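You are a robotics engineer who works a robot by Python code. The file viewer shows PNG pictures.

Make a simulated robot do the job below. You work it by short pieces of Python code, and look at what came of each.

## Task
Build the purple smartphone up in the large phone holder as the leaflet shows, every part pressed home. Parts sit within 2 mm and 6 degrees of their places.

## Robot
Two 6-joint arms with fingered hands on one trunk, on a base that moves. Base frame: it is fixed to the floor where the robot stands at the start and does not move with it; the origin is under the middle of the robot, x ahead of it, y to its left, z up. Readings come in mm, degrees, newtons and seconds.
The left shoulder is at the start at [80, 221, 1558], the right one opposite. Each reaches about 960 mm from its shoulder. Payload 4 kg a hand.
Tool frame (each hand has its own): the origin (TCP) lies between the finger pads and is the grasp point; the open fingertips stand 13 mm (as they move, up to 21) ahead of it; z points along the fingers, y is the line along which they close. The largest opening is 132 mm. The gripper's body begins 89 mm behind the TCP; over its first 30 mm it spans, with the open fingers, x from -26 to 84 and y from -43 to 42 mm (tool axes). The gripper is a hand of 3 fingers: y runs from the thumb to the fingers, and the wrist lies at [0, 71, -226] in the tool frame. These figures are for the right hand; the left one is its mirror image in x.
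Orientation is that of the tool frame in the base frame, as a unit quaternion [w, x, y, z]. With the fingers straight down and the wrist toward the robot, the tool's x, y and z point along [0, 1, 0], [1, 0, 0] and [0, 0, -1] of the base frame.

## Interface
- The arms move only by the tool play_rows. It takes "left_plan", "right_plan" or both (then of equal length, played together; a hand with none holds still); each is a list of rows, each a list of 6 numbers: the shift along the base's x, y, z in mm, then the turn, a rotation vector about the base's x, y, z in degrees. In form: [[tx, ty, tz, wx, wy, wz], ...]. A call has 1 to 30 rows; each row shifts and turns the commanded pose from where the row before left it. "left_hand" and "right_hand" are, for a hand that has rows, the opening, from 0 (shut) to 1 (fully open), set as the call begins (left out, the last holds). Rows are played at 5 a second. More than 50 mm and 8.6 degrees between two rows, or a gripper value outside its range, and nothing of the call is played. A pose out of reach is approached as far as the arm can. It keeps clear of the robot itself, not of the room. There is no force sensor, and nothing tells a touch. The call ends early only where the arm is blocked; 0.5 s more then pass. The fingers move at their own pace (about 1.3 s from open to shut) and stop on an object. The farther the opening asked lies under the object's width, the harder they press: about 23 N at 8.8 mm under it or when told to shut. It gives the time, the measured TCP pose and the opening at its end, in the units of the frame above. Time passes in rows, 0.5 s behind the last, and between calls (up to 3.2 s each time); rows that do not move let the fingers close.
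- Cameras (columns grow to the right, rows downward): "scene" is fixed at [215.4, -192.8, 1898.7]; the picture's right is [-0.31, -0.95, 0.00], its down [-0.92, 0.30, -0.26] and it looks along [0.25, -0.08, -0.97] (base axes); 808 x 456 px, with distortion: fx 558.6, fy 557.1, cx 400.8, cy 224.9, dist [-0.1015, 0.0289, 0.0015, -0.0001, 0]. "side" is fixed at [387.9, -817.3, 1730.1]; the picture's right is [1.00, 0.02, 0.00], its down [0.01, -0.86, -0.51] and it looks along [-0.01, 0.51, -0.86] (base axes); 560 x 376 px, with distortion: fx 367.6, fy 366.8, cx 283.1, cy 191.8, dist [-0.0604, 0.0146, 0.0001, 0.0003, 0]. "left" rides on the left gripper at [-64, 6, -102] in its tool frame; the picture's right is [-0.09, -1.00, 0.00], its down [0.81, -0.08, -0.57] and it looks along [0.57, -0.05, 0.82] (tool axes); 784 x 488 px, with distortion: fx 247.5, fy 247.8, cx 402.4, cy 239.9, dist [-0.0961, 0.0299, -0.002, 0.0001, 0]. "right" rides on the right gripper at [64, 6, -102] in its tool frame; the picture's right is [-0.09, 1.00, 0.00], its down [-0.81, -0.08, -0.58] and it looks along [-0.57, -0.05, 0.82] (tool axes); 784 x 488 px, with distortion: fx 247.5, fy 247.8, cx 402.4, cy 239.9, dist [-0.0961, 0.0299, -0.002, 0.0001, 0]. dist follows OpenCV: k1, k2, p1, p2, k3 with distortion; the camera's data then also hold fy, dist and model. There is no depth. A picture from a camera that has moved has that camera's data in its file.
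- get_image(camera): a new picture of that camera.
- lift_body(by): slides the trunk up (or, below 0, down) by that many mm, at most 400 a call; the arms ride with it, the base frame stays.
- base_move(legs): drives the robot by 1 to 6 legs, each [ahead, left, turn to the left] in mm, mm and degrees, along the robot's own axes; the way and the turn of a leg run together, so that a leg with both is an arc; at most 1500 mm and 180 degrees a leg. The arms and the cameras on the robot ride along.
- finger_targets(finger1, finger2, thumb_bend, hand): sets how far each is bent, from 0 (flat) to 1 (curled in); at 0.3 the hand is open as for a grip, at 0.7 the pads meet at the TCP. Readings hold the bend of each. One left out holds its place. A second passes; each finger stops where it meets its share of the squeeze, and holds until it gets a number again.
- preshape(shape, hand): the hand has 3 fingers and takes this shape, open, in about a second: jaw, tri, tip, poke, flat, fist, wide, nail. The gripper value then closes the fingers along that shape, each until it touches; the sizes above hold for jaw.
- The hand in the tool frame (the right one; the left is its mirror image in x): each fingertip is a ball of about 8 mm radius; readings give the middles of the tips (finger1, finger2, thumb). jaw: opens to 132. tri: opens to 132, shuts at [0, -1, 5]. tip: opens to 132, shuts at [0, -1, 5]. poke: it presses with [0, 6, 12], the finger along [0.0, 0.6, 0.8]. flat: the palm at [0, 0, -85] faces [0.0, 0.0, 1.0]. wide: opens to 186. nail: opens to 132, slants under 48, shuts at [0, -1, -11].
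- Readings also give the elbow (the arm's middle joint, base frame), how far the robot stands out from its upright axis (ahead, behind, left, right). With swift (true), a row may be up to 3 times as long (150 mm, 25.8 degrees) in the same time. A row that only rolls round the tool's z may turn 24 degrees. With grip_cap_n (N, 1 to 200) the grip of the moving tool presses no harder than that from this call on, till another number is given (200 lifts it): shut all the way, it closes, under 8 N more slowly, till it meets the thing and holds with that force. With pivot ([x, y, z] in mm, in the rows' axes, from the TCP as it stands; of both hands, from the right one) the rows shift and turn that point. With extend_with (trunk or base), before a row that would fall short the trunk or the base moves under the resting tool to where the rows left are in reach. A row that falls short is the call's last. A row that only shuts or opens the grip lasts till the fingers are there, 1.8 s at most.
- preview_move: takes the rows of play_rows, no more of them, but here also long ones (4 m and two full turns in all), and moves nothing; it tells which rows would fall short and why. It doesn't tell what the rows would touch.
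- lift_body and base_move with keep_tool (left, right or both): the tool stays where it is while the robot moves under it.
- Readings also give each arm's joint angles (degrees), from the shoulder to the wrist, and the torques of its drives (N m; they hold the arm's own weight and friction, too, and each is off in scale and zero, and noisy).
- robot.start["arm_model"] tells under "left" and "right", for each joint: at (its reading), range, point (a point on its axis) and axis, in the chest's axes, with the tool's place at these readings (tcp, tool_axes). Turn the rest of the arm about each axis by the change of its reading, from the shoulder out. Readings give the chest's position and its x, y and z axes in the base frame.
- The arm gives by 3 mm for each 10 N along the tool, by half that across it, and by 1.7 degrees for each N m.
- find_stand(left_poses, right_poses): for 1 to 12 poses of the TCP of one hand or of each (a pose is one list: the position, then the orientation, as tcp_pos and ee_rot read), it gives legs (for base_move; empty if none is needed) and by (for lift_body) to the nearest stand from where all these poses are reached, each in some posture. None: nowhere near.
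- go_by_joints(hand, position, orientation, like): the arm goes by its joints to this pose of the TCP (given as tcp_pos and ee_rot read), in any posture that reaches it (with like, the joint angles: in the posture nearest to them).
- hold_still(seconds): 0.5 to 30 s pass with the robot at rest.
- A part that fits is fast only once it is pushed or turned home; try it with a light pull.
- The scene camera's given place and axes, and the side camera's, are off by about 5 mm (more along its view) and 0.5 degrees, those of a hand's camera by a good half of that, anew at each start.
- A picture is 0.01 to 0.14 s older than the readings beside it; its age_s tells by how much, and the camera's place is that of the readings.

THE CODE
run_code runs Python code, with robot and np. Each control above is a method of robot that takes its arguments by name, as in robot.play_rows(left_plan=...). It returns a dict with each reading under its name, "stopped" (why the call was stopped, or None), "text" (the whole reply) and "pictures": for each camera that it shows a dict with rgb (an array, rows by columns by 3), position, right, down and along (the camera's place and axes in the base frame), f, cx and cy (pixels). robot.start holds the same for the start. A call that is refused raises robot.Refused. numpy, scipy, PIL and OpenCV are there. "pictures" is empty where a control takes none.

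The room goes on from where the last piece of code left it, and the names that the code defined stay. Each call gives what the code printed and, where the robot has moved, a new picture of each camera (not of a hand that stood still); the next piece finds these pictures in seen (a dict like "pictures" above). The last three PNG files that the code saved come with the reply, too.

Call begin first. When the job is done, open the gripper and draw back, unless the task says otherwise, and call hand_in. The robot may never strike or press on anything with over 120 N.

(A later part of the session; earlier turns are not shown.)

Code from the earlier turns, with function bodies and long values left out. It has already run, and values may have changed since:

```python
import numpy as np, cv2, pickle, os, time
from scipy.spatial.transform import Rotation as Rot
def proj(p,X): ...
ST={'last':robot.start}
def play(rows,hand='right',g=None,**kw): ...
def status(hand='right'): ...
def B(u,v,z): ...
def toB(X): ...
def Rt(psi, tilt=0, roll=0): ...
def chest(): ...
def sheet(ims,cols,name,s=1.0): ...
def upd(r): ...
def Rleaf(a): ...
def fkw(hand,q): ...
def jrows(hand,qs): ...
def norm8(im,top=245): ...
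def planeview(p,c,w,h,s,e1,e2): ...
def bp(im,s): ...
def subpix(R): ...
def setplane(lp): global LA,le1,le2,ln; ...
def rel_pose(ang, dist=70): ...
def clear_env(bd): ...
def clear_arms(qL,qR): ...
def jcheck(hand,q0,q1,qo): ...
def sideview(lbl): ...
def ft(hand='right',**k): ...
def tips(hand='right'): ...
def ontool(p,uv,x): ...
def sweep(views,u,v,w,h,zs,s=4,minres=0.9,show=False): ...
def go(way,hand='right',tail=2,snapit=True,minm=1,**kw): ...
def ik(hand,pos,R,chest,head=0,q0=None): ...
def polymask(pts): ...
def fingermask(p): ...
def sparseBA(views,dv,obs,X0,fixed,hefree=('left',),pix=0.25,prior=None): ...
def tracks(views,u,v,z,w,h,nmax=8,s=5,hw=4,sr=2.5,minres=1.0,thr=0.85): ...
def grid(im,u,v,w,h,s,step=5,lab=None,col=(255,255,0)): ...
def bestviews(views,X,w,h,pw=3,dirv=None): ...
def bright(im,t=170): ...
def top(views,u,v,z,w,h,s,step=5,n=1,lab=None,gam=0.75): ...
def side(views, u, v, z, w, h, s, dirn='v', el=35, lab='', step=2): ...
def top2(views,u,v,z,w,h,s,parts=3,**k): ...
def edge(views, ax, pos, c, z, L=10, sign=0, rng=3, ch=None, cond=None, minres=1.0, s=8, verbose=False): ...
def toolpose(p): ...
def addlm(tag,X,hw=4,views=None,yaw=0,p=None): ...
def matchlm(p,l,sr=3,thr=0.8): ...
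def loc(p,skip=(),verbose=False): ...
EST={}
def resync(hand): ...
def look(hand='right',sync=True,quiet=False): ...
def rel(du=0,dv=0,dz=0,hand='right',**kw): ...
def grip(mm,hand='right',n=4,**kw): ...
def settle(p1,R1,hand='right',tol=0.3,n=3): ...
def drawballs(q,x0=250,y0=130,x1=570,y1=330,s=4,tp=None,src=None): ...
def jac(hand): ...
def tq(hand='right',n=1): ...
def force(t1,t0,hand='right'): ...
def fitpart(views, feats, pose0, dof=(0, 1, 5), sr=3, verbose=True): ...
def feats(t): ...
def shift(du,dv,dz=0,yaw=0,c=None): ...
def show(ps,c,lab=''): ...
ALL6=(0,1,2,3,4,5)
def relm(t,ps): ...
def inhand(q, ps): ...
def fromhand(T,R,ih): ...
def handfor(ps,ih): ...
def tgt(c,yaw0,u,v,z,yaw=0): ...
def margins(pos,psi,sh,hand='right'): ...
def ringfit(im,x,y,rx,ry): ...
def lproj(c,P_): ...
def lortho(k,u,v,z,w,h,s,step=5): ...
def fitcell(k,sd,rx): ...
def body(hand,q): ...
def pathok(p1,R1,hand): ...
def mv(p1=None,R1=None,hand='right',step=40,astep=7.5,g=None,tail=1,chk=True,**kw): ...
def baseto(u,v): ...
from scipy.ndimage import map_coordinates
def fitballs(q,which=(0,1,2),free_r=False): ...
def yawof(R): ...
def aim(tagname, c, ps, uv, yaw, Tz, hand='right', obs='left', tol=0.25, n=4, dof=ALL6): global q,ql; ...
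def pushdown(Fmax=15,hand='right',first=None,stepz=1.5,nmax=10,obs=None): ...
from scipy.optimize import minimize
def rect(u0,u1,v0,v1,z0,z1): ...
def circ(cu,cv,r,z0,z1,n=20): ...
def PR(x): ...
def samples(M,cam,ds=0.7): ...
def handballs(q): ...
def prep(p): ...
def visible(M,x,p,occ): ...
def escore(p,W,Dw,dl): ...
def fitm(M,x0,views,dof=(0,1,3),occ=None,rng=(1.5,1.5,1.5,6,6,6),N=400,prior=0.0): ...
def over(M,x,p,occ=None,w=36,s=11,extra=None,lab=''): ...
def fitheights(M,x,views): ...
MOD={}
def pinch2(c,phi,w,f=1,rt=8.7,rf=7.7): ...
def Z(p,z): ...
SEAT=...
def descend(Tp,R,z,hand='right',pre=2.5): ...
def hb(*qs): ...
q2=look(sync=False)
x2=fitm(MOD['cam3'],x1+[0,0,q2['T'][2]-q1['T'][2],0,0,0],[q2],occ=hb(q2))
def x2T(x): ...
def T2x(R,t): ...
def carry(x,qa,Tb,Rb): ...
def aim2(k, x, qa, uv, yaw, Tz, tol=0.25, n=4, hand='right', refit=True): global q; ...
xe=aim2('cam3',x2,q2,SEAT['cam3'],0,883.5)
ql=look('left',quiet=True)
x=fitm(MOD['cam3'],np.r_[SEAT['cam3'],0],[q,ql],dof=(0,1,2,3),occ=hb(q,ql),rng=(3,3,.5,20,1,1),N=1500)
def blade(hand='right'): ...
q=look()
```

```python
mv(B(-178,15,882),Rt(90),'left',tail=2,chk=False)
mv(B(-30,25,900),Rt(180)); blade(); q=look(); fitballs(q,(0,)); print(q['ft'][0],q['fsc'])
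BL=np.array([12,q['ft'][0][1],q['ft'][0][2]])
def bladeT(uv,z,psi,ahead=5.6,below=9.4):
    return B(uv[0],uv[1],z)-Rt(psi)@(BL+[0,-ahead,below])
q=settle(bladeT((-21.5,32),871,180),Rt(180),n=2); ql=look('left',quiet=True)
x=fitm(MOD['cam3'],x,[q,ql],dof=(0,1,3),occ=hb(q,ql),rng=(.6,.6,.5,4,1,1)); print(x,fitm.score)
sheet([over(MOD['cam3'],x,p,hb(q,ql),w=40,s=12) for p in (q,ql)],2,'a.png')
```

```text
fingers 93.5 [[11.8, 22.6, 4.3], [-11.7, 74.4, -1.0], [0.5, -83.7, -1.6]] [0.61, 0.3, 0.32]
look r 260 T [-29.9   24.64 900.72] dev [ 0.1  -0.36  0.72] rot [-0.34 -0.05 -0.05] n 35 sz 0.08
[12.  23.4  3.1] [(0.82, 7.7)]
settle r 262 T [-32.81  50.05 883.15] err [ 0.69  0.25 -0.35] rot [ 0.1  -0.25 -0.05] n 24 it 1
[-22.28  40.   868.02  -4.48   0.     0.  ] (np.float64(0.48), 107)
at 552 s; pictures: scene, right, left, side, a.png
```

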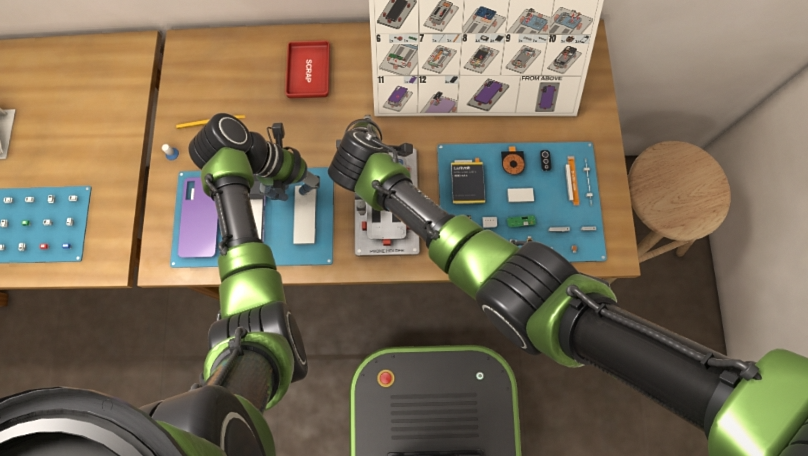

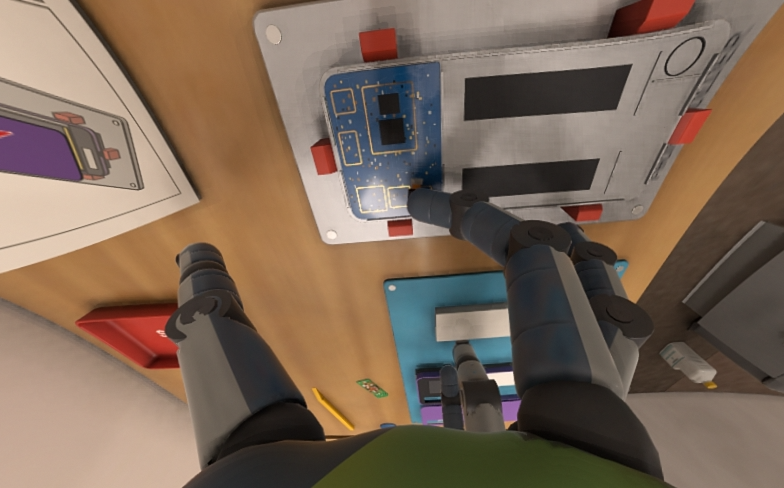

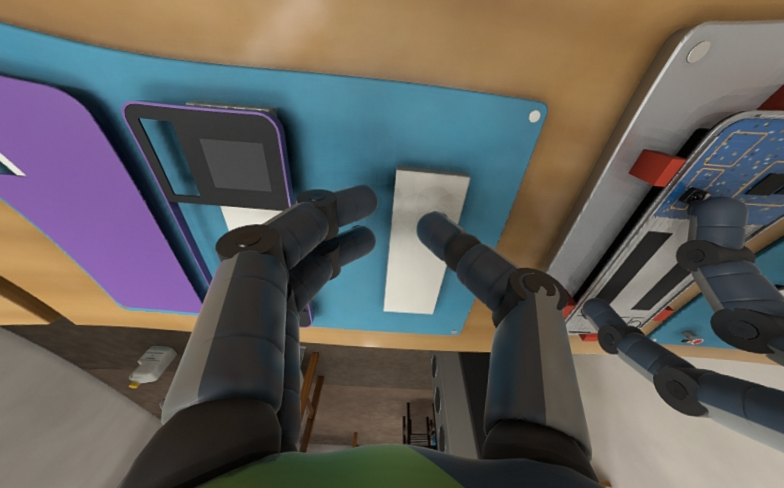

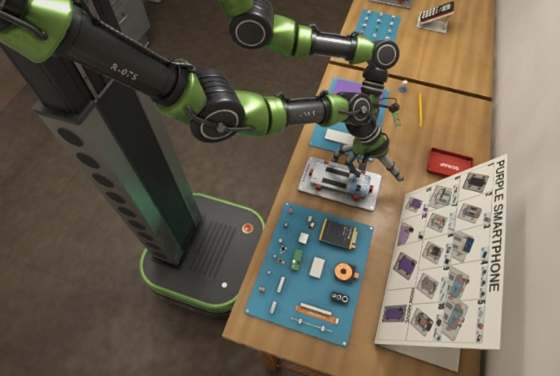

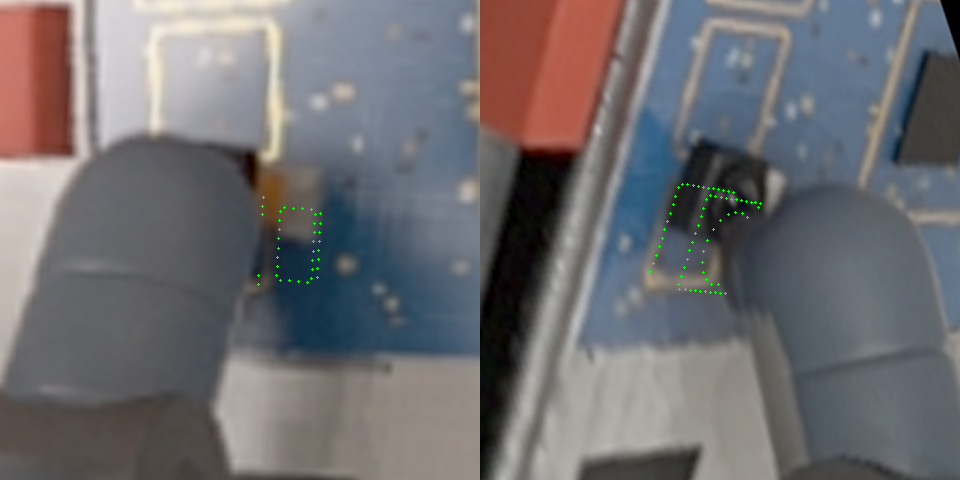

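```python
tips(); rel(dz=14,step=4); tips()
def waitf(hand='right',n=8):
    for i in range(n):
        a=np.array(ST['last'][hand+'_fingertips']); upd(robot.hold_still(seconds=0.7))
        if np.abs(np.array(ST['last'][hand+'_fingertips'])-a).max()<1.3: break
    tips(hand)
waitf(); ft(finger2=0.0); waitf(); ft(finger1=0.75); waitf()
q=look(); ql=look('left',quiet=True); fitballs(q,(0,)); print(q['ft'][0],q['fsc'])
x=fitm(MOD['cam3'],[-22.5,43,868,-5],[q,ql],dof=(0,1,2,3),occ=hb(q,ql),rng=(2,2,.5,12,1,1),N=1000); print(x,fitm.score)
sheet([over(MOD['cam3'],x,p,hb(q,ql),w=40,s=12) for p in (q,ql)],2,'a.png')
```

```text
fingers 97.8 [[11.5, 9.6, 1.8], [-12.5, 80.6, -2.3], [-0.1, -102.6, -13.8]] [0.71, 0.24, 0.09]
fingers 89.8 [[12.0, 0.8, -0.2], [-12.5, 80.6, -2.3], [0.0, -102.1, -13.3]] [0.74, 0.24, 0.11]
fingers 86.5 [[12.1, -1.3, -1.2], [-12.5, 80.6, -2.3], [0.3, -101.4, -10.7]] [0.75, 0.24, 0.11]
fingers 86.5 [[12.1, -1.3, -1.2], [-11.6, 93.1, -3.9], [0.3, -101.4, -10.7]] [0.75, 0.09, 0.11]
fingers 86.5 [[12.1, -1.3, -1.2], [-12.5, 57.8, 13.4], [0.3, -101.4, -10.7]] [0.75, 0.37, 0.11]
look r 264 T [-33.34  49.7  897.3 ] dev [-0.54 -0.34  0.15] rot [-0.06  0.03  0.03] n 25 sz 0.10
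[12.  -0.7 -1.9] [(1.19, 7.7)]
[-22.11  44.   867.9   -9.3    0.     0.  ] (np.float64(0.74), 192)
at 567 s; pictures: scene, right, side, a.png
```

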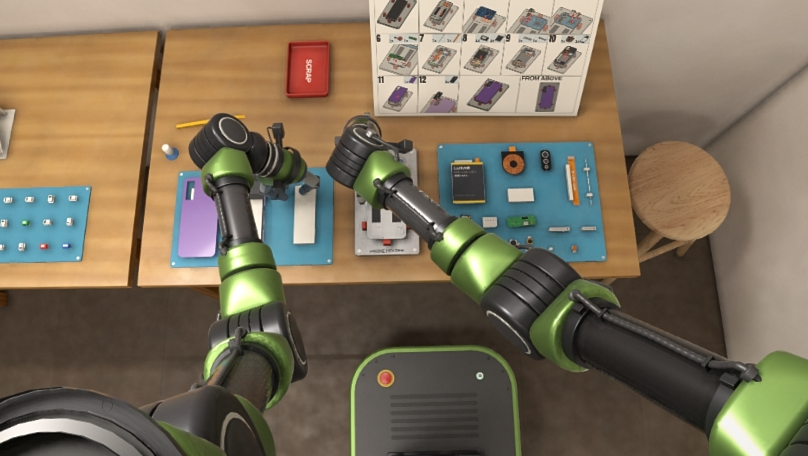

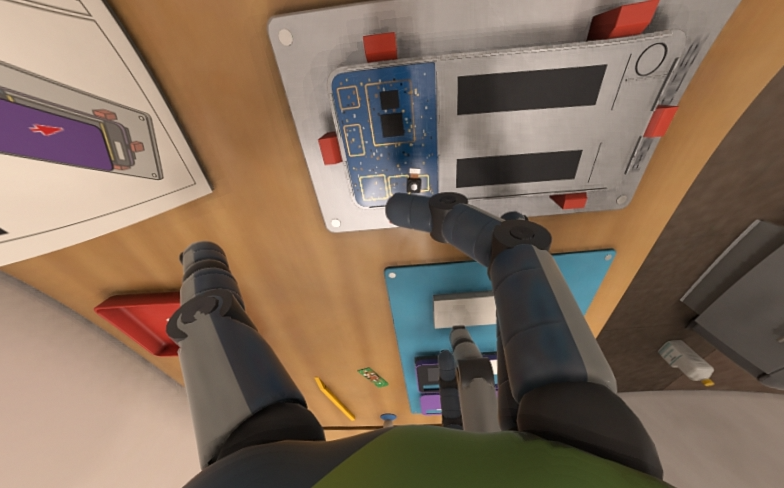

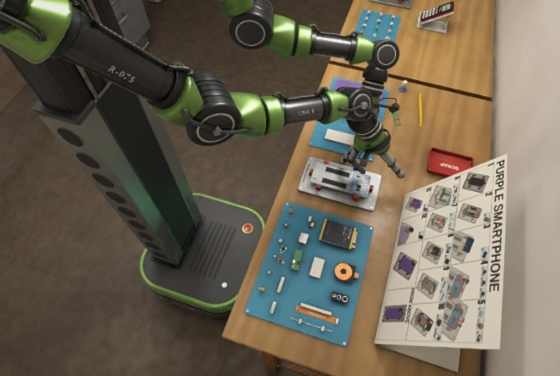

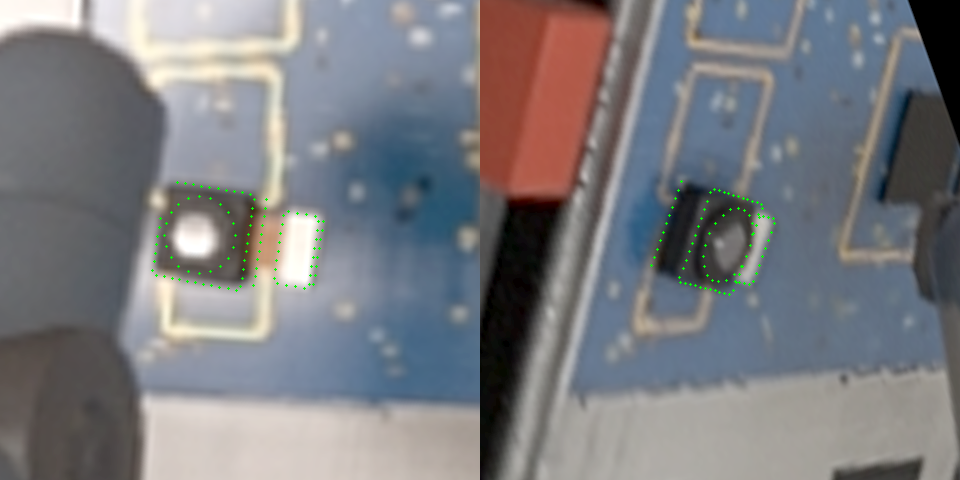

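```python
rel(dz=12,step=6); play([[0]*6]*2,grip_cap_n=200); tips()
ft(finger1=0.75,finger2=0.0,thumb_bend=0.0); tips(); waitf(); upd(robot.hold_still(seconds=3)); tips()
rel(du=10); tips(); rel(du=-10); tips()
```

```text
fingers 89.7 [[12.1, -1.3, -1.2], [-11.8, 98.2, -8.2], [-0.1, -103.8, -14.8]] [0.75, 0.05, 0.13]
fingers 89.3 [[12.1, -1.3, -1.2], [-12.1, 103.1, -12.1], [-0.1, -103.8, -14.8]] [0.75, 0.0, 0.02]
fingers 89.3 [[12.1, -1.3, -1.2], [-12.2, 102.8, -12.7], [-0.1, -103.8, -14.8]] [0.75, 0.0, 0.03]
fingers 89.1 [[12.1, -1.3, -1.2], [-12.2, 102.8, -12.7], [-0.1, -103.8, -14.8]] [0.75, 0.0, 0.04]
fingers 89.1 [[12.1, -1.3, -1.2], [-12.2, 102.8, -12.7], [-0.1, -103.8, -14.8]] [0.75, 0.0, 0.04]
fingers 89.1 [[12.1, -1.3, -1.2], [-12.2, 102.8, -12.7], [-0.1, -103.8, -14.8]] [0.75, 0.0, 0.04]
at 575 s; pictures: scene, right, side
```

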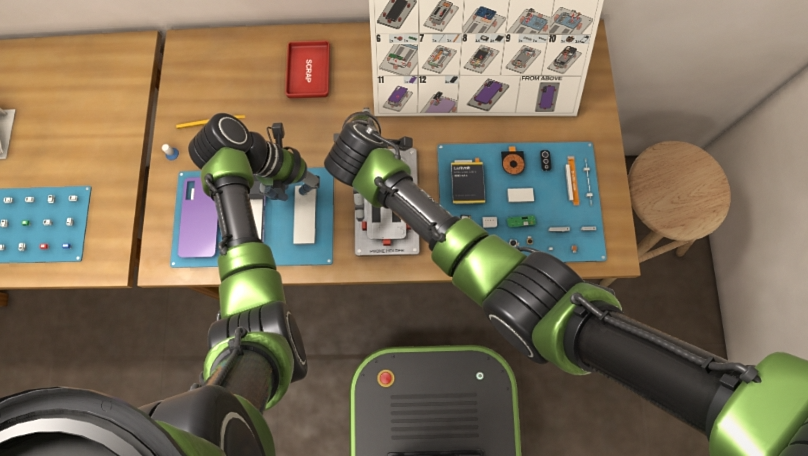

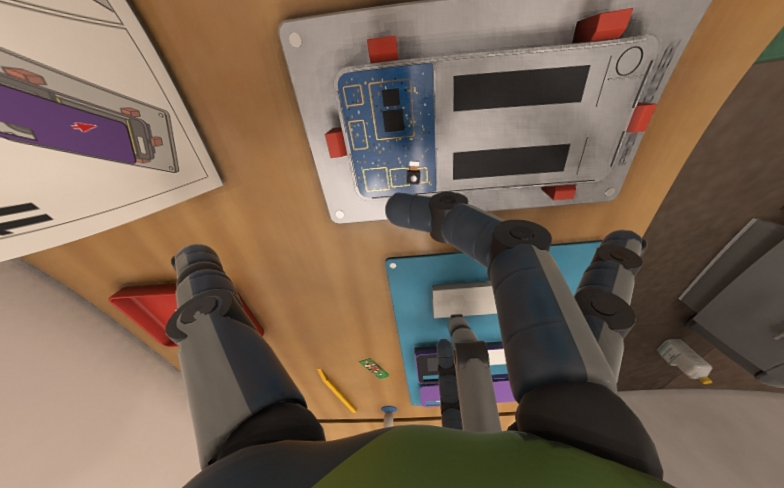

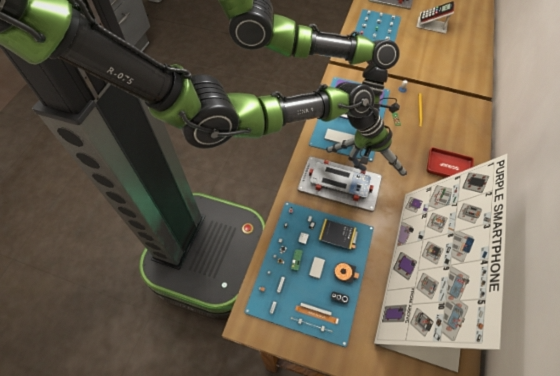

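```python
def trunk(z):
    c=chest()[0][2]
    if abs(z-c)>5: upd(robot.lift_body(by=float(z-c),keep_tool='both')); resync('left'); resync('right')
    print('chest',toB(chest()[0]))
mv(B(-200,15,900),Rt(90),'left'); mv(B(-360,40,930),Rt(110),'left')
for sh in (1558,1500,1460,1430,1400):
    c=toB(chest()[0]); print(sh,[(psi,margins(B(-10,50,882),psi,(c[0],c[1],sh))) for psi in (0,45,90,135,180,-45,-90)],margins(B(-360,40,930),110,(c[0],c[1],sh),'left'))
```

```text
1558 [(0, (-99, None)), (45, (-99, None)), (90, (-99, None)), (135, (-99, None)), (180, (46, -121, 48)), (-45, (-99, None)), (-90, (39, 100, 40))] (20, 73, 57)
1500 [(0, (-99, None)), (45, (-99, None)), (90, (-99, None)), (135, (34, -84, 46)), (180, (42, -129, 63)), (-45, (27, 67, 34)), (-90, (48, 110, 58))] (12, 79, 69)
1460 [(0, (-99, None)), (45, (-99, None)), (90, (11, -48, 31)), (135, (28, -90, 56)), (180, (38, -133, 71)), (-45, (19, 74, 48)), (-90, (42, 114, 67))] (7, 84, 76)
1430 [(0, (1, 35, 33)), (45, (1, -8, 21)), (90, (5, -53, 42)), (135, (24, -93, 63)), (180, (36, -136, 76)), (-45, (15, 77, 55)), (-90, (38, 117, 72))] (3, 87, 80)
1400 [(0, (-6, 38, 42)), (45, (-9, -9, 35)), (90, (-1, -56, 49)), (135, (20, -96, 68)), (180, (34, -138, 81)), (-45, (11, 81, 60)), (-90, (34, 120, 76))] (0, 91, 84)
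at 578 s; pictures: scene, left, side
```

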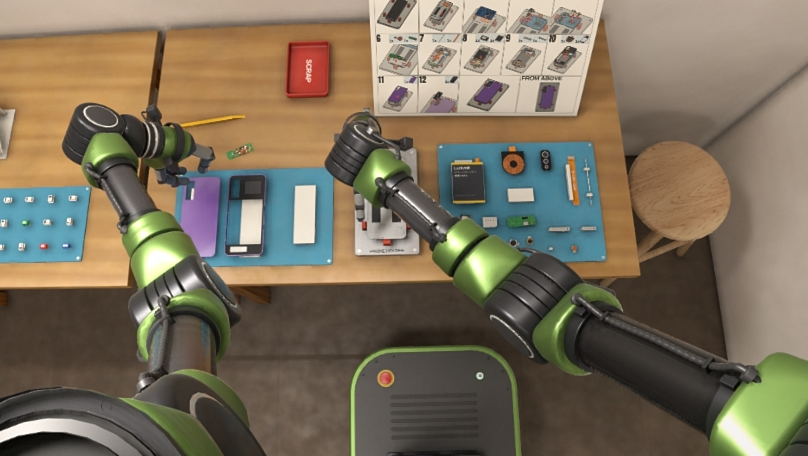

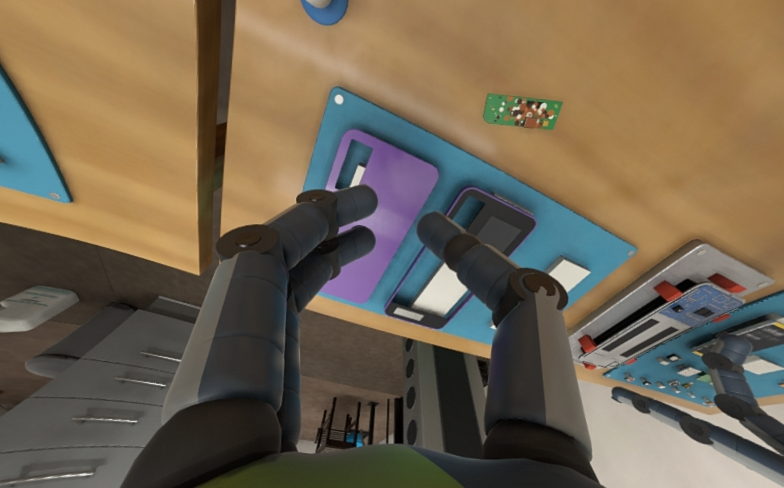

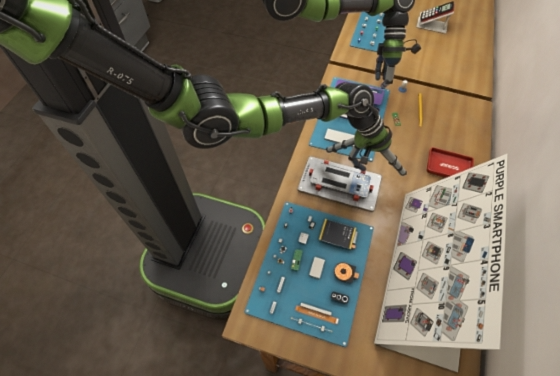

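```python
def baseto(u,v,keep=None):
    c=toB(chest()[0]); a=dict(keep_tool=keep) if keep else {}
    upd(robot.base_move(legs=[[float(v-c[1]),float(-(u-c[0])),0]],**a)); resync('left'); resync('right'); print('chest',toB(chest()[0]))
baseto(-10,-480,'both')
mv(B(-10,30,900),Rt(90,0,-8)); mv(B(-10,45,900),Rt(30,0,-12)); mv(B(-10,50,892),Rt(0),tail=2); status(); q=look(); fitballs(q,(0,)); print(q['ft'][0],q['fsc'])
BL=np.array([12,-0.9,-1.6])
x=fitm(MOD['cam3'],[x[0],x[1],867.85,x[3]],[q],occ=hb(q),rng=(1,1,.5,6,1,1)); print(x,fitm.score)
q1=settle(bladeT((-21.5,51),871,0),Rt(0),n=2); x1=fitm(MOD['cam3'],x,[q1],occ=hb(q1),rng=(1,1,.5,6,1,1)); print(x1,fitm.score)
sheet([over(MOD['cam3'],x,q,hb(q),w=40,s=10),over(MOD['cam3'],x1,q1,hb(q1),w=40,s=10)],2,'a.png')
```

```text
chest [ -10.12 -479.79 1559.5 ]
right pos [593.8, -261.2, 891.0] q [-0.002, 0.803, 0.596, -0.002] gap 89.1 J [-22.6, 40.7, 0.0, 24.1, 14.9, -102.2, 21.2]
look r 266 T [ -8.78  49.94 891.36] dev [ 1.22 -0.06 -0.64] rot [-0.31 -0.12 -0.02] n 17 sz 0.11
[12.  -2.  -1.2] [(0.62, 7.7)]
[-23.33  44.21 867.85  -1.41   0.     0.  ] (np.float64(0.61), 64)
!! right hand out of reach, approached as far as the arm can: row 1 (row 1: the arm is stretched; short by 11.0 mm and 0.0 degrees)
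Traceback (most recent call last):
  File "code81", line 9, in <module>
    q1=settle(bladeT((-21.5,51),871,0),Rt(0),n=2); x1=fitm(MOD['cam3'],x,[q1],occ=hb(q1),rng=(1,1,.5,6,1,1)); print(x1,fitm.score)
  File "code51", line 26, in settle
    mv(p1,R1,hand,tail=2); q=look(hand,quiet=True); e=q['T']-p1
    ~~^^^^^^^^^^^^^^^^^^^
  File "code64", line 24, in mv
    if r.get('stopped') or 'out of reach' in r['text']: resync(hand); raise Exception('move cut short: '+str(r.get('stopped')))
                                                                      ^^^^^^^^^^^^^^^^^^^^^^^^^^^^^^^^^^^^^^^^^^^^^^^^^^^^^^^^^
Exception: move cut short: None
at 590 s; pictures: scene, right, side
```

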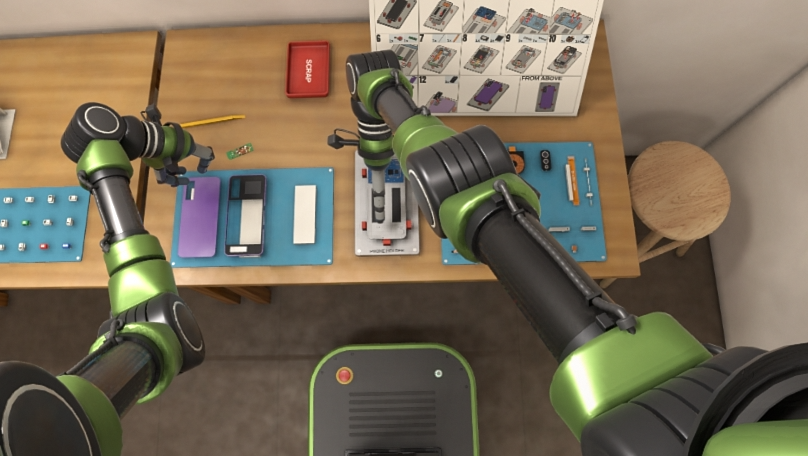

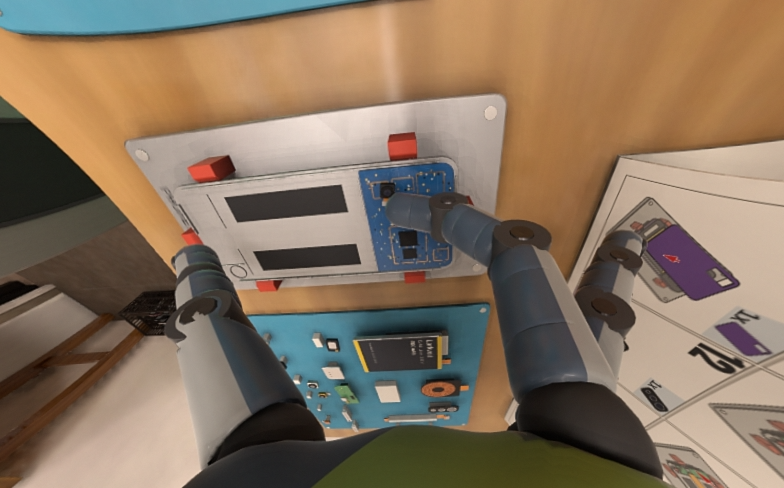

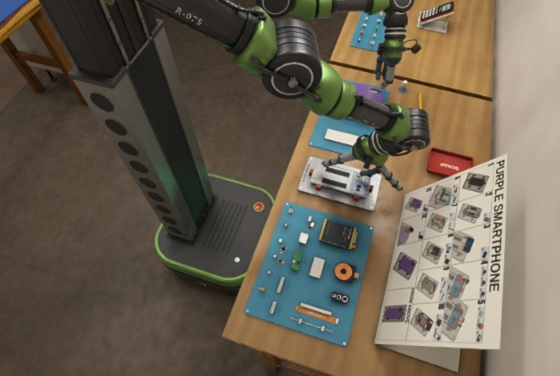

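```python
trunk(1528); q=look()
q1=settle(bladeT((-21.5,52),873,0),Rt(0),n=2); status(); x1=fitm(MOD['cam3'],[-22.3,44,867.85,-7],[q,q1],occ=None,rng=(1,1,.5,6,1,1)); print(x1,fitm.score)
sheet([over(MOD['cam3'],x1,q,hb(q),w=40,s=10),over(MOD['cam3'],x1,q1,hb(q1),w=40,s=10)],2,'a.png')
```

```text
chest [  -9.94 -480.04 1529.4 ]
look r 267 T [ -8.39  51.96 889.12] dev [0.17 0.44 0.14] rot [ 0.1  -0.06  0.05] n 18 sz 0.11
settle r 269 T [-10.03  58.04 880.72] err [-0.53 -0.46 -0.08] rot [ 0.19  0.34 -0.02] n 17 it 1
right pos [602.5, -261.6, 881.0] q [-0.001, 0.803, 0.595, 0.003] gap 89.1 J [-22.4, 38.4, 0.0, 32.0, 15.2, -107.3, 22.3]
[-23.31  44.05 867.85  -6.99   0.     0.  ] (np.float64(0.64), 214)
at 594 s; pictures: scene, right, side, a.png
```

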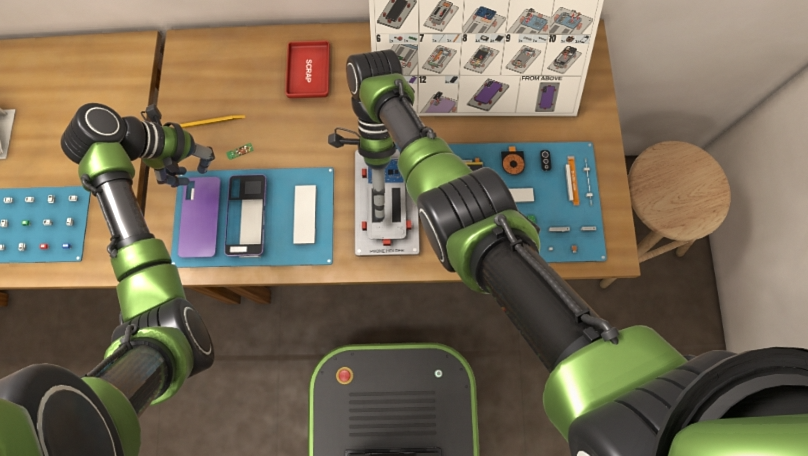

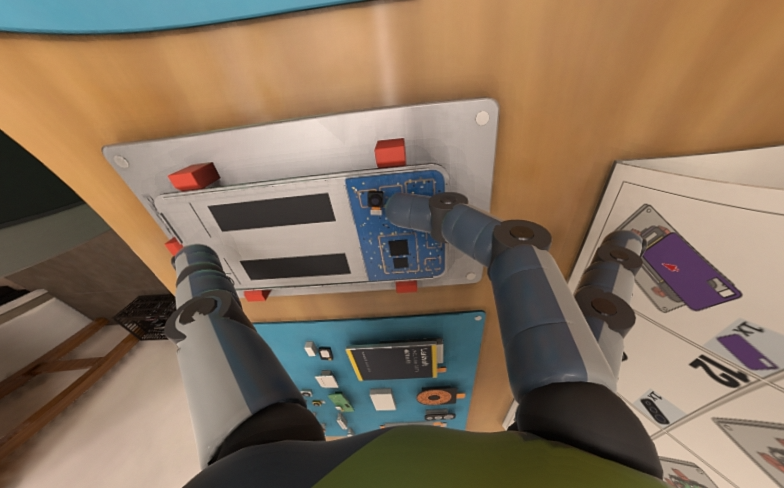

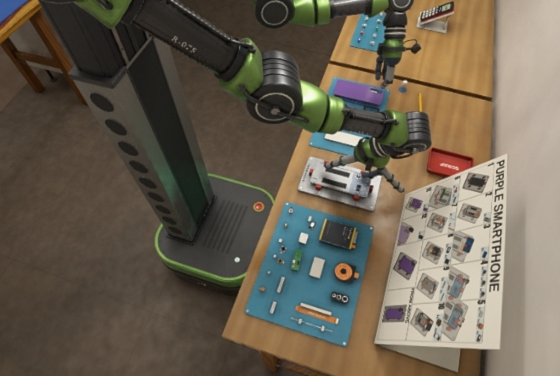

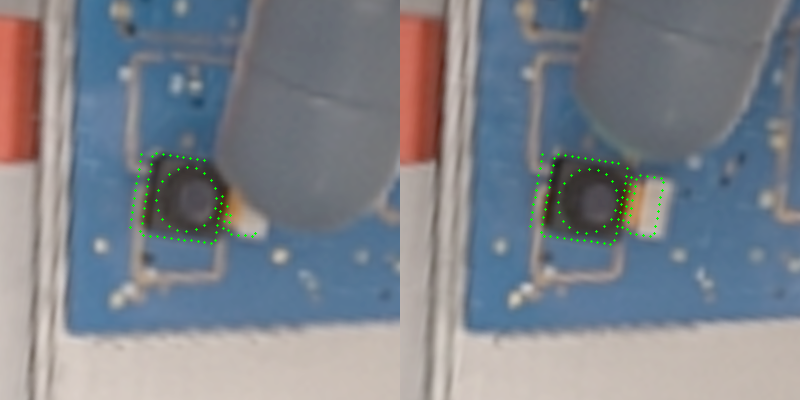

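```python
def escore(p,W,Dw,dl,pol=None):
    uv=proj(p,W); e=proj(p,W+Dw*.2)-uv; e/=np.linalg.norm(e,axis=1)[:,None]+1e-9; n=np.c_[-e[:,1],e[:,0]]*dl; a=(uv+n).T[::-1]; b=(uv-n).T[::-1]
    df=np.array([map_coordinates(g,b,order=1,mode='nearest')-map_coordinates(g,a,order=1,mode='nearest') for g in prep(p)])  # inside minus outside
    s_=np.linalg.norm(df,axis=0)
    if pol is not None:
        has=np.abs(pol).sum(1)>0; s_=np.where(has,np.maximum((df.T*pol).sum(1),0),s_)
    return np.sqrt(s_+0.01)
DARK=-np.ones(3)/3**.5; WHITE=-DARK; ORANGE=np.array([.8,.1,-.6])
def fitm(M,x0,views,dof=(0,1,3),occ=None,rng=(1.5,1.5,1.5,6,6,6),N=400,prior=0.0):
    x=np.r_[np.array(x0,float),0,0][:6]; x00=x.copy(); dof=list(dof); sc=np.array(rng,float)[dof]; rg=np.random.default_rng(1); PL=np.array([m.get('pol',np.zeros(3)) for m in M])
    for it,dl in enumerate((1.2,0.7)):
        S_=[(p,)+visible(M,x,p,occ if not isinstance(occ,str) else handballs(p)) for p in views]; S_=[s_ for s_ in S_ if len(s_[1])]; n=sum(len(s_[1]) for s_ in S_)
        def f(y):
            z=x.copy(); z[dof]+=y*sc; R=PR(z); t=B(*z[:3])
            return -sum(escore(p,Ps@R.T+t,Ds@R.T,dl,PL[ix[:,0]]).sum() for p,Ps,Ds,ix in S_)/n+prior*(((z-x00)[dof]/sc)**2).sum()
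        c=[np.zeros(len(dof))]
        if it==0:
            c+=list(rg.uniform(-1,1,(N,len(dof)))); c=sorted(c,key=f)[:4]
        so=min((minimize(f,y,method='Nelder-Mead',options=dict(initial_simplex=y+np.vstack([np.zeros(len(dof)),np.eye(len(dof))*(0.2 if it==0 else .07)]),xatol=.01,fatol=1e-4)) for y in c),key=lambda s_:s_.fun)
        x[dof]+=so.x*sc
    fitm.score=(round(float(-so.fun),2),n); return x
for k,pl_ in dict(cam3=(DARK,None,WHITE),cam2=(None,DARK,WHITE),cam1=(None,DARK,WHITE),fcam=(ORANGE,WHITE),ear=(DARK,WHITE,ORANGE),vib=(WHITE,np.array([0,-.7,-.7]),DARK)).items():
    for m,c_ in zip(MOD[k],pl_):
        if c_ is not None: m['pol']=c_
MOD['cam3']=[MOD['cam3'][0],MOD['cam3'][2],dict(rect(4.1,6.1,-2.2,2.2,0,0.3),pol=ORANGE)]
x=fitm(MOD['cam3'],x1,[q1],occ='own',rng=(1.5,1,.5,6,1,1)); print(x,fitm.score)
mv(bladeT((-22,51),869.6,0),Rt(0),step=2,tail=2); q=look(); t0_=tq()
mv(bladeT((-22,51),868.4,0),Rt(0),step=1,tail=2); q=look(sync=False); print(force(tq(),t0_))
ims=[]
for i in range(4):
    rel(dv=-1.5 if i<3 else -1,step=0.75,tail=2); q=look(sync=False,quiet=True); x=fitm(MOD['cam3'],x+[0,-.5,0,0,0,0],[q],occ='own',rng=(1,1.3,.5,7,1,1))
    print('blade',toB(q['T']+q['R']@(BL+[0,-5.6,9.4])),'part',x[:4],fitm.score); ims.append(over(MOD['cam3'],x,q,hb(q),w=30,s=10))
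    if x[1]<41.2: break
sheet(ims,4,'a.png')
```

```text
[-22.21  44.01 867.85  -8.61   0.     0.  ] (0.64, 86)
look r 270 T [ -9.38  57.85 876.93] dev [ 0.62  0.35 -0.47] rot [-0.4   0.24 -0.05] n 16 sz 0.10
look r 271 T [ -9.55  57.51 876.43] dev [0.45 0.01 0.23] rot [ 0.01 -0.33 -0.06] n 17 sz 0.10
[ 0.39 -0.24  0.81]
blade [-22.29  49.17 867.73] part [-22.17  44.18 867.85  -8.59] (0.64, 66)
blade [-21.78  48.   867.96] part [-22.17  44.16 867.85  -7.73] (0.64, 58)
blade [-22.08  46.64 867.86] part [-22.3   43.16 867.85  -8.82] (0.65, 55)
blade [-21.24  46.02 868.44] part [-22.23  42.73 867.85  -7.28] (0.67, 54)
at 600 s; pictures: scene, right, side, a.png
```

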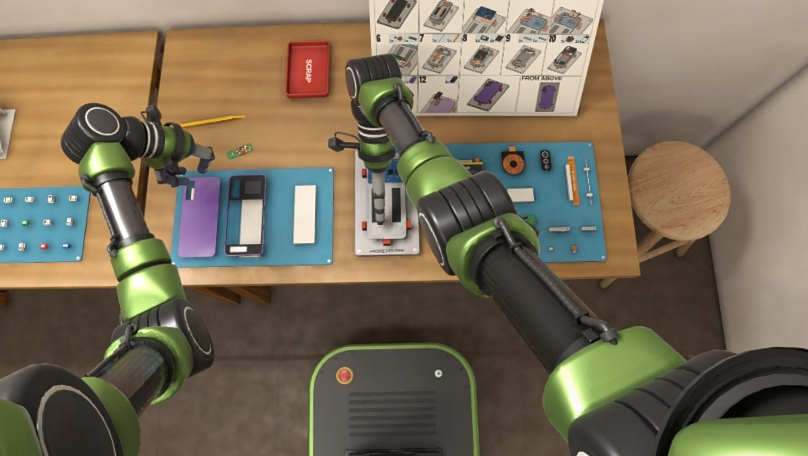

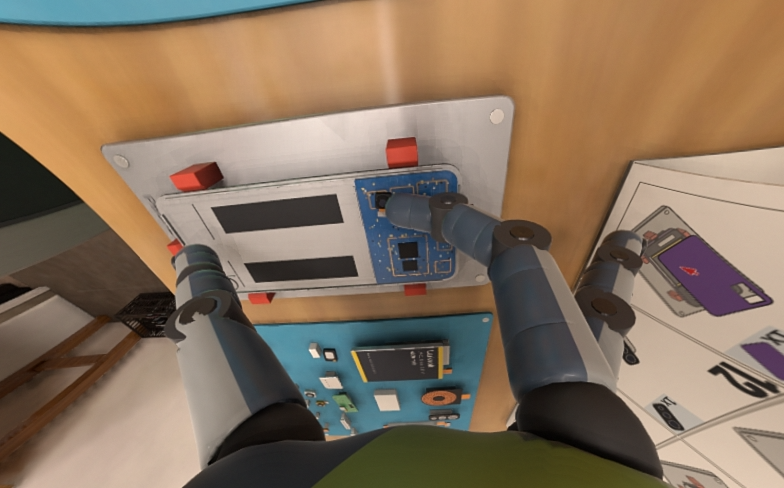

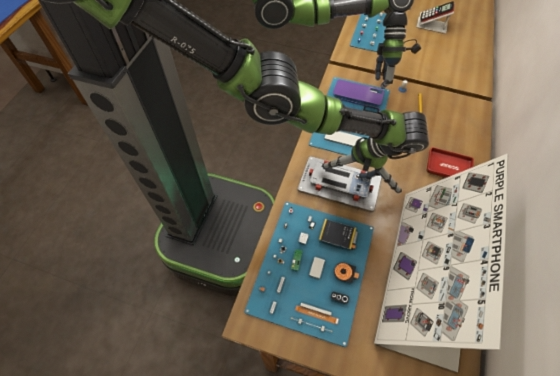

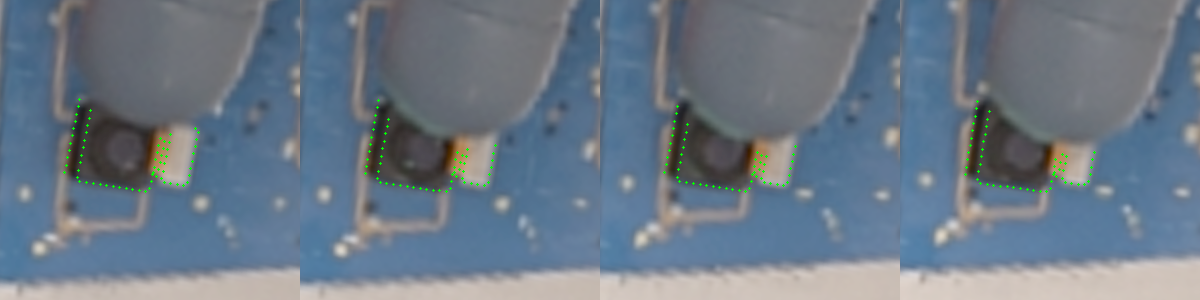

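```python
rel(dv=1.5,step=1); rel(du=-2.6,step=1.3); rel(dv=-1.2,step=1)
ims=[]
for i in range(6):
    rel(dv=-0.7,step=0.7,tail=2); q=look(sync=False,quiet=True); x=fitm(MOD['cam3'],x+[0,-.3,0,1,0,0],[q],occ='own',rng=(.8,1,.5,6,1,1))
    print('blade',toB(q['T']+q['R']@(BL+[0,-5.6,9.4])),'part',x[:4],fitm.score); ims.append(over(MOD['cam3'],x,q,hb(q),w=26,s=10))
    if x[1]<40.7 or x[3]>1: break
sheet(ims,6,'a.png')
```

```text
blade [-24.91  44.53 867.72] part [-22.67  41.02 867.85  -8.62] (0.66, 53)
blade [-24.    43.94 868.47] part [-22.66  40.87 867.85  -8.12] (0.71, 48)
blade [-24.34  43.23 868.03] part [-22.69  40.13 867.85  -9.03] (0.7, 49)
at 605 s; pictures: scene, right, side, a.png
```

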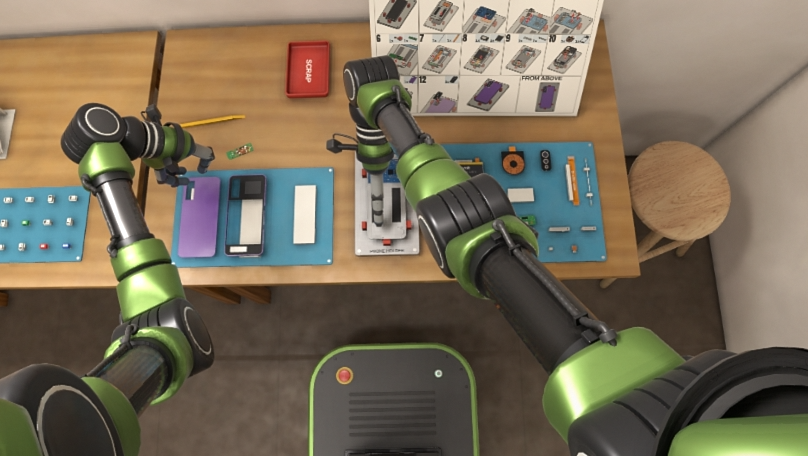

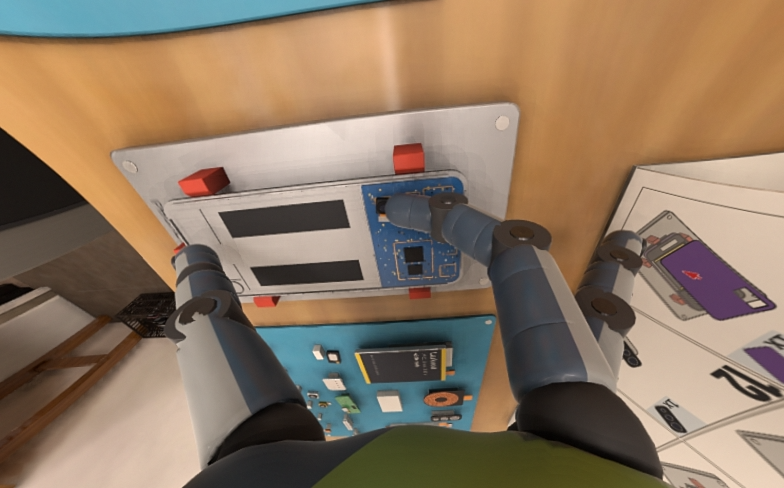

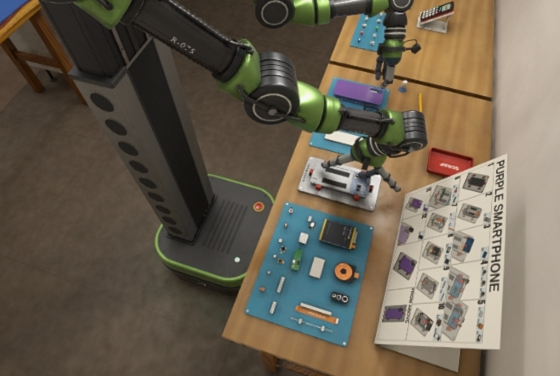

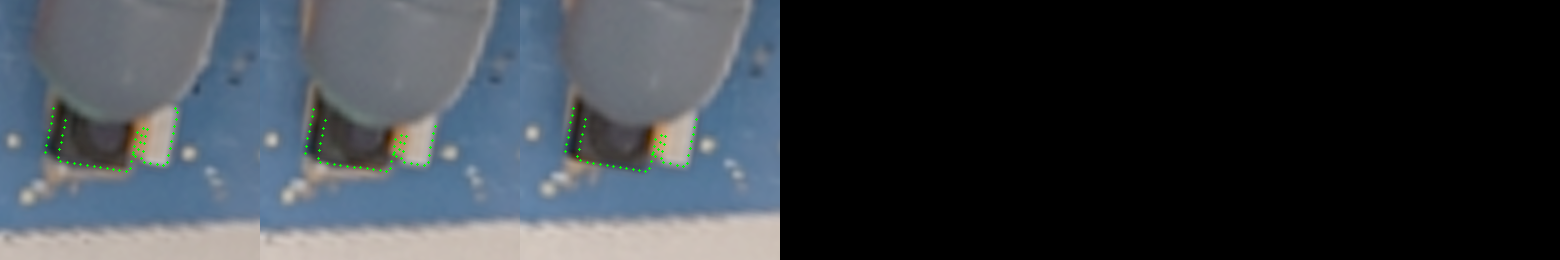

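```python
rel(dv=3,step=1.5); rel(dz=20,step=8)
mv(B(-10,10,905),Rt(45,0,-15)); mv(B(-10,0,900),Rt(110)); mv(B(-22,-10,900),Rt(168))
def thumbonly(hand='right'):
    play([[0]*6],hand,grip_cap_n=200); ft(hand,finger1=0.0,finger2=0.0,thumb_bend=0.42); waitf(hand)
thumbonly(); q=look(); fitballs(q,(2,)); print(q['ft'][2],q['fsc']); TB=q['ft'][2].copy()
x=fitm(MOD['cam3'],x,[q],occ='own',rng=(1,1,.5,6,1,1)); print(x,fitm.score)
def thumbT(uv,z,psi): return B(uv[0],uv[1],z)-Rt(psi)@(TB+[0,0,8.7])
q1=settle(thumbT(x[:2],873.5,168),Rt(168),n=2); t0_=tq()
for i in range(3):
    rel(dz=-1 if i else -1.5,step=1,tail=2); q1=look(sync=False,quiet=True); print('ball bottom',toB(q1['T']+q1['R']@(TB+[0,0,8.7])),'cmd',toB(EST['right'][0]+EST['right'][1]@(TB+[0,0,8.7]))[2],force(tq(),t0_),ST['last']['right_fingertips'][2])
    if force(tq(),t0_)[2]>0.8: break
sheet([over(MOD['cam3'],x,p,hb(p),w=36,s=10) for p in (q,q1)],2,'a.png')
```

```text
Traceback (most recent call last):
  File "code85", line 3, in <module>
    mv(B(-10,10,905),Rt(45,0,-15)); mv(B(-10,0,900),Rt(110)); mv(B(-22,-10,900),Rt(168))
    ~~^^^^^^^^^^^^^^^^^^^^^^^^^^^^
  File "code64", line 21, in mv
    if m<0.5 or e>1 or cl<5 or lf<10: raise Exception('path not ok: margin %.0f err %.1f arms %.0f leaflet %.0f q %s to %s'%(m,e,cl,lf,np.round(q),toB(p1)))
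                                      ^^^^^^^^^^^^^^^^^^^^^^^^^^^^^^^^^^^^^^^^^^^^^^^^^^^^^^^^^^^^^^^^^^^^^^^^^^^^^^^^^^^^^^^^^^^^^^^^^^^^^^^^^^^^^^^^^^^^^^
Exception: path not ok: margin -2 err 0.0 arms 224 leaflet 60 q [ -28.   15.    0.   75.   -7. -114.  -18.] to [-10.  10. 905.]
at 607 s; pictures: scene, right, side
```

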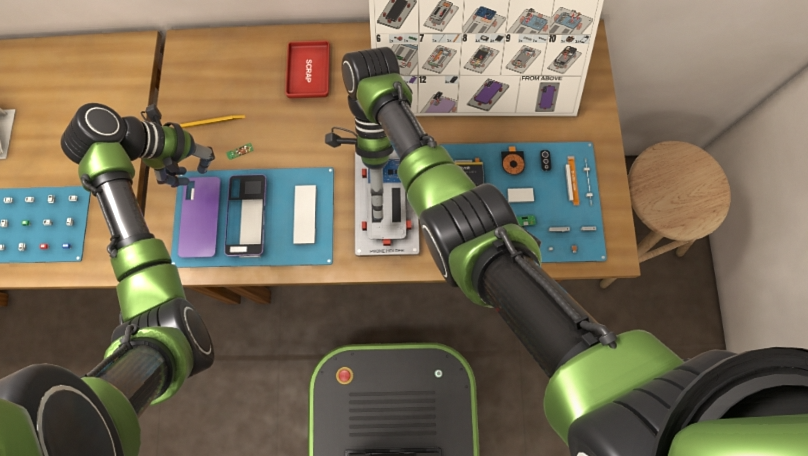

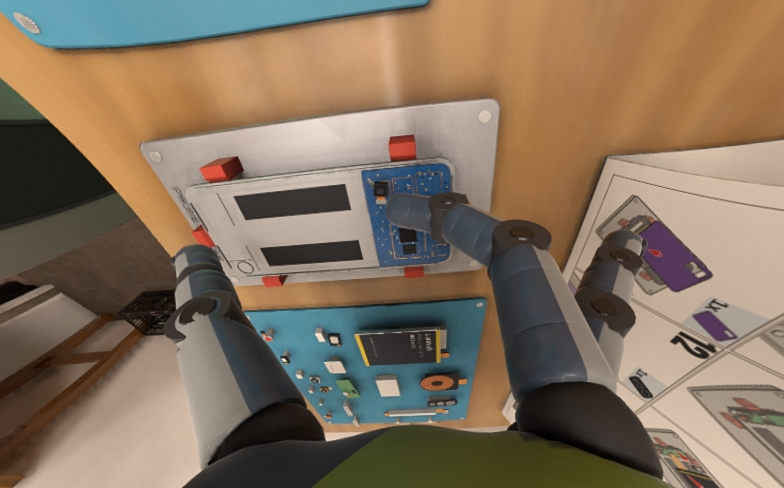

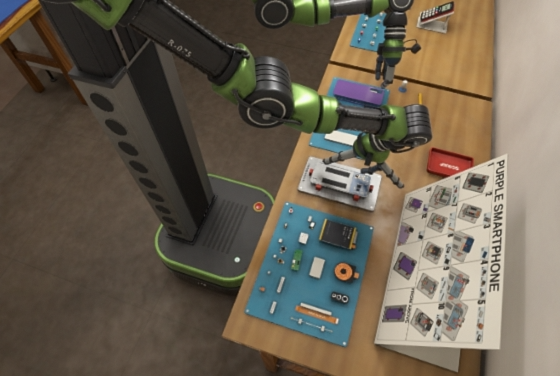

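```python
def bestik(p1,R1,hand,ch=None,branch=None):
    c,h=chest() if ch is None else ch; sg=1 if hand=='right' else -1; best=None
    for q0 in ([0,20,0,60,-35,-80,-100],[0,20,0,60,35,-80,100],[0,25,0,50,0,-105,0],[0,5,0,80,-10,-45,-160],[0,5,0,80,10,-45,160]):
        q,e,m=ik(hand,p1,R1,c,h,q0)
        if e<1 and q[5]<0 and abs(q[4])<100 and (branch is None or q[6]*branch>0) and (best is None or m>best[1]+0.1): best=(q,m)
    return best
def travel(p1,R1,hand='right',zmin=884,step_=1):
    b=bestik(p1,R1,hand)
    if b is None or b[1]<0.5: raise Exception('no ik %s'%(b,))
    q0=np.array(ST['last'][hand+'_joint angles'],float); q1=b[0]; other='left' if hand=='right' else 'right'; bo=body(other,ST['last'][other+'_joint angles']); c,h=chest()
    def ev(qs):
        lo=[];cl=999;lf=999
        for a,b_ in zip(qs[:-1],qs[1:]):
            for t in np.linspace(0,1,12):
                bd=body(hand,a+(b_-a)*t); lo.append((bd[:,2]-bd[:,3]).min()); lf=min(lf,clear_env(bd)[1])
                cl=min(cl,(np.linalg.norm(bd[:,None,:3]-bo[None,:,:3],axis=2)-bd[:,None,3]-bo[None,:,3]).min())
        return min(lo)>=min(zmin,lo[0],lo[-1])-1.5,cl,lf
    for up in (0,4,8,14,22):
        qm=(q0+q1)/2+np.array([0,0,0,1,0,0,0])*up; qs=[q0,qm,q1]; ok,cl,lf=ev(qs)
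        if ok and cl>5 and lf>10: break
    else: raise Exception('travel not ok %s %.0f %.0f'%(ok,cl,lf))
    rows,_=jrows(hand,qs[1:]); T,R=EST[hand]
    for w in rows: T=T+w[:3]; R=Rot.from_rotvec(np.radians(w[3:])).as_matrix()@R
    r=play(rows,hand); EST[hand]=[T,R]
    if r.get('stopped') or 'out of reach' in r['text']: resync(hand); raise Exception('travel cut short')
    mv(p1,R1,hand,tail=2)
travel(B(-22,-10,902),Rt(168))
def thumbonly(hand='right'):
    play([[0]*6],hand,grip_cap_n=200); ft(hand,finger1=0.0,finger2=0.0,thumb_bend=0.42); waitf(hand)
thumbonly(); q=look(); fitballs(q,(2,)); print(q['ft'][2],q['fsc']); TB=q['ft'][2].copy()
x=fitm(MOD['cam3'],x,[q],occ='own',rng=(1,1,.5,6,1,1)); print(x,fitm.score)
def thumbT(uv,z,psi): return B(uv[0],uv[1],z)-Rt(psi)@(TB+[0,0,8.7])
q1=settle(thumbT(x[:2],873.8,168),Rt(168),n=2); t0_=tq()
for i in range(4):
    rel(dz=-0.8 if i else -1.5,step=1,tail=2); q1=look(sync=False,quiet=True); print('ball bottom',toB(q1['T']+q1['R']@(TB+[0,0,8.7])),'cmd',toB(EST['right'][0]+EST['right'][1]@(TB+[0,0,8.7]))[2],force(tq(),t0_),ST['last']['right_fingertips'][2])
    if force(tq(),t0_)[2]>0.8: break
sheet([over(MOD['cam3'],x,p,hb(p),w=36,s=10) for p in (q,q1)],2,'a.png')
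```

```text
fingers 144.6 [[13.0, 103.3, -13.7], [-12.2, 102.8, -12.7], [0.0, -55.3, 4.2]] [0.01, 0.0, 0.42]
look r 279 T [-22.33 -10.4  902.5 ] dev [-0.33 -0.4   0.5 ] rot [ 0.05  0.33 -0.14] n 30 sz 0.07
[  0.  -55.1   4.4] [(0.88, 8.7)]
[-22.55  39.6  867.85  -6.83   0.     0.  ] (0.69, 112)
settle r 281 T [-33.52 -13.95 887.05] err [0.49 0.35 0.15] rot [-0.07  0.18 -0.14] n 30 it 1
ball bottom [-22.81  40.07 871.74] cmd 872.3426744834463 [ 0.07 -0.86  1.94] [0.0, -55.3, 4.2]
at 620 s; pictures: scene, right, side, a.png
```

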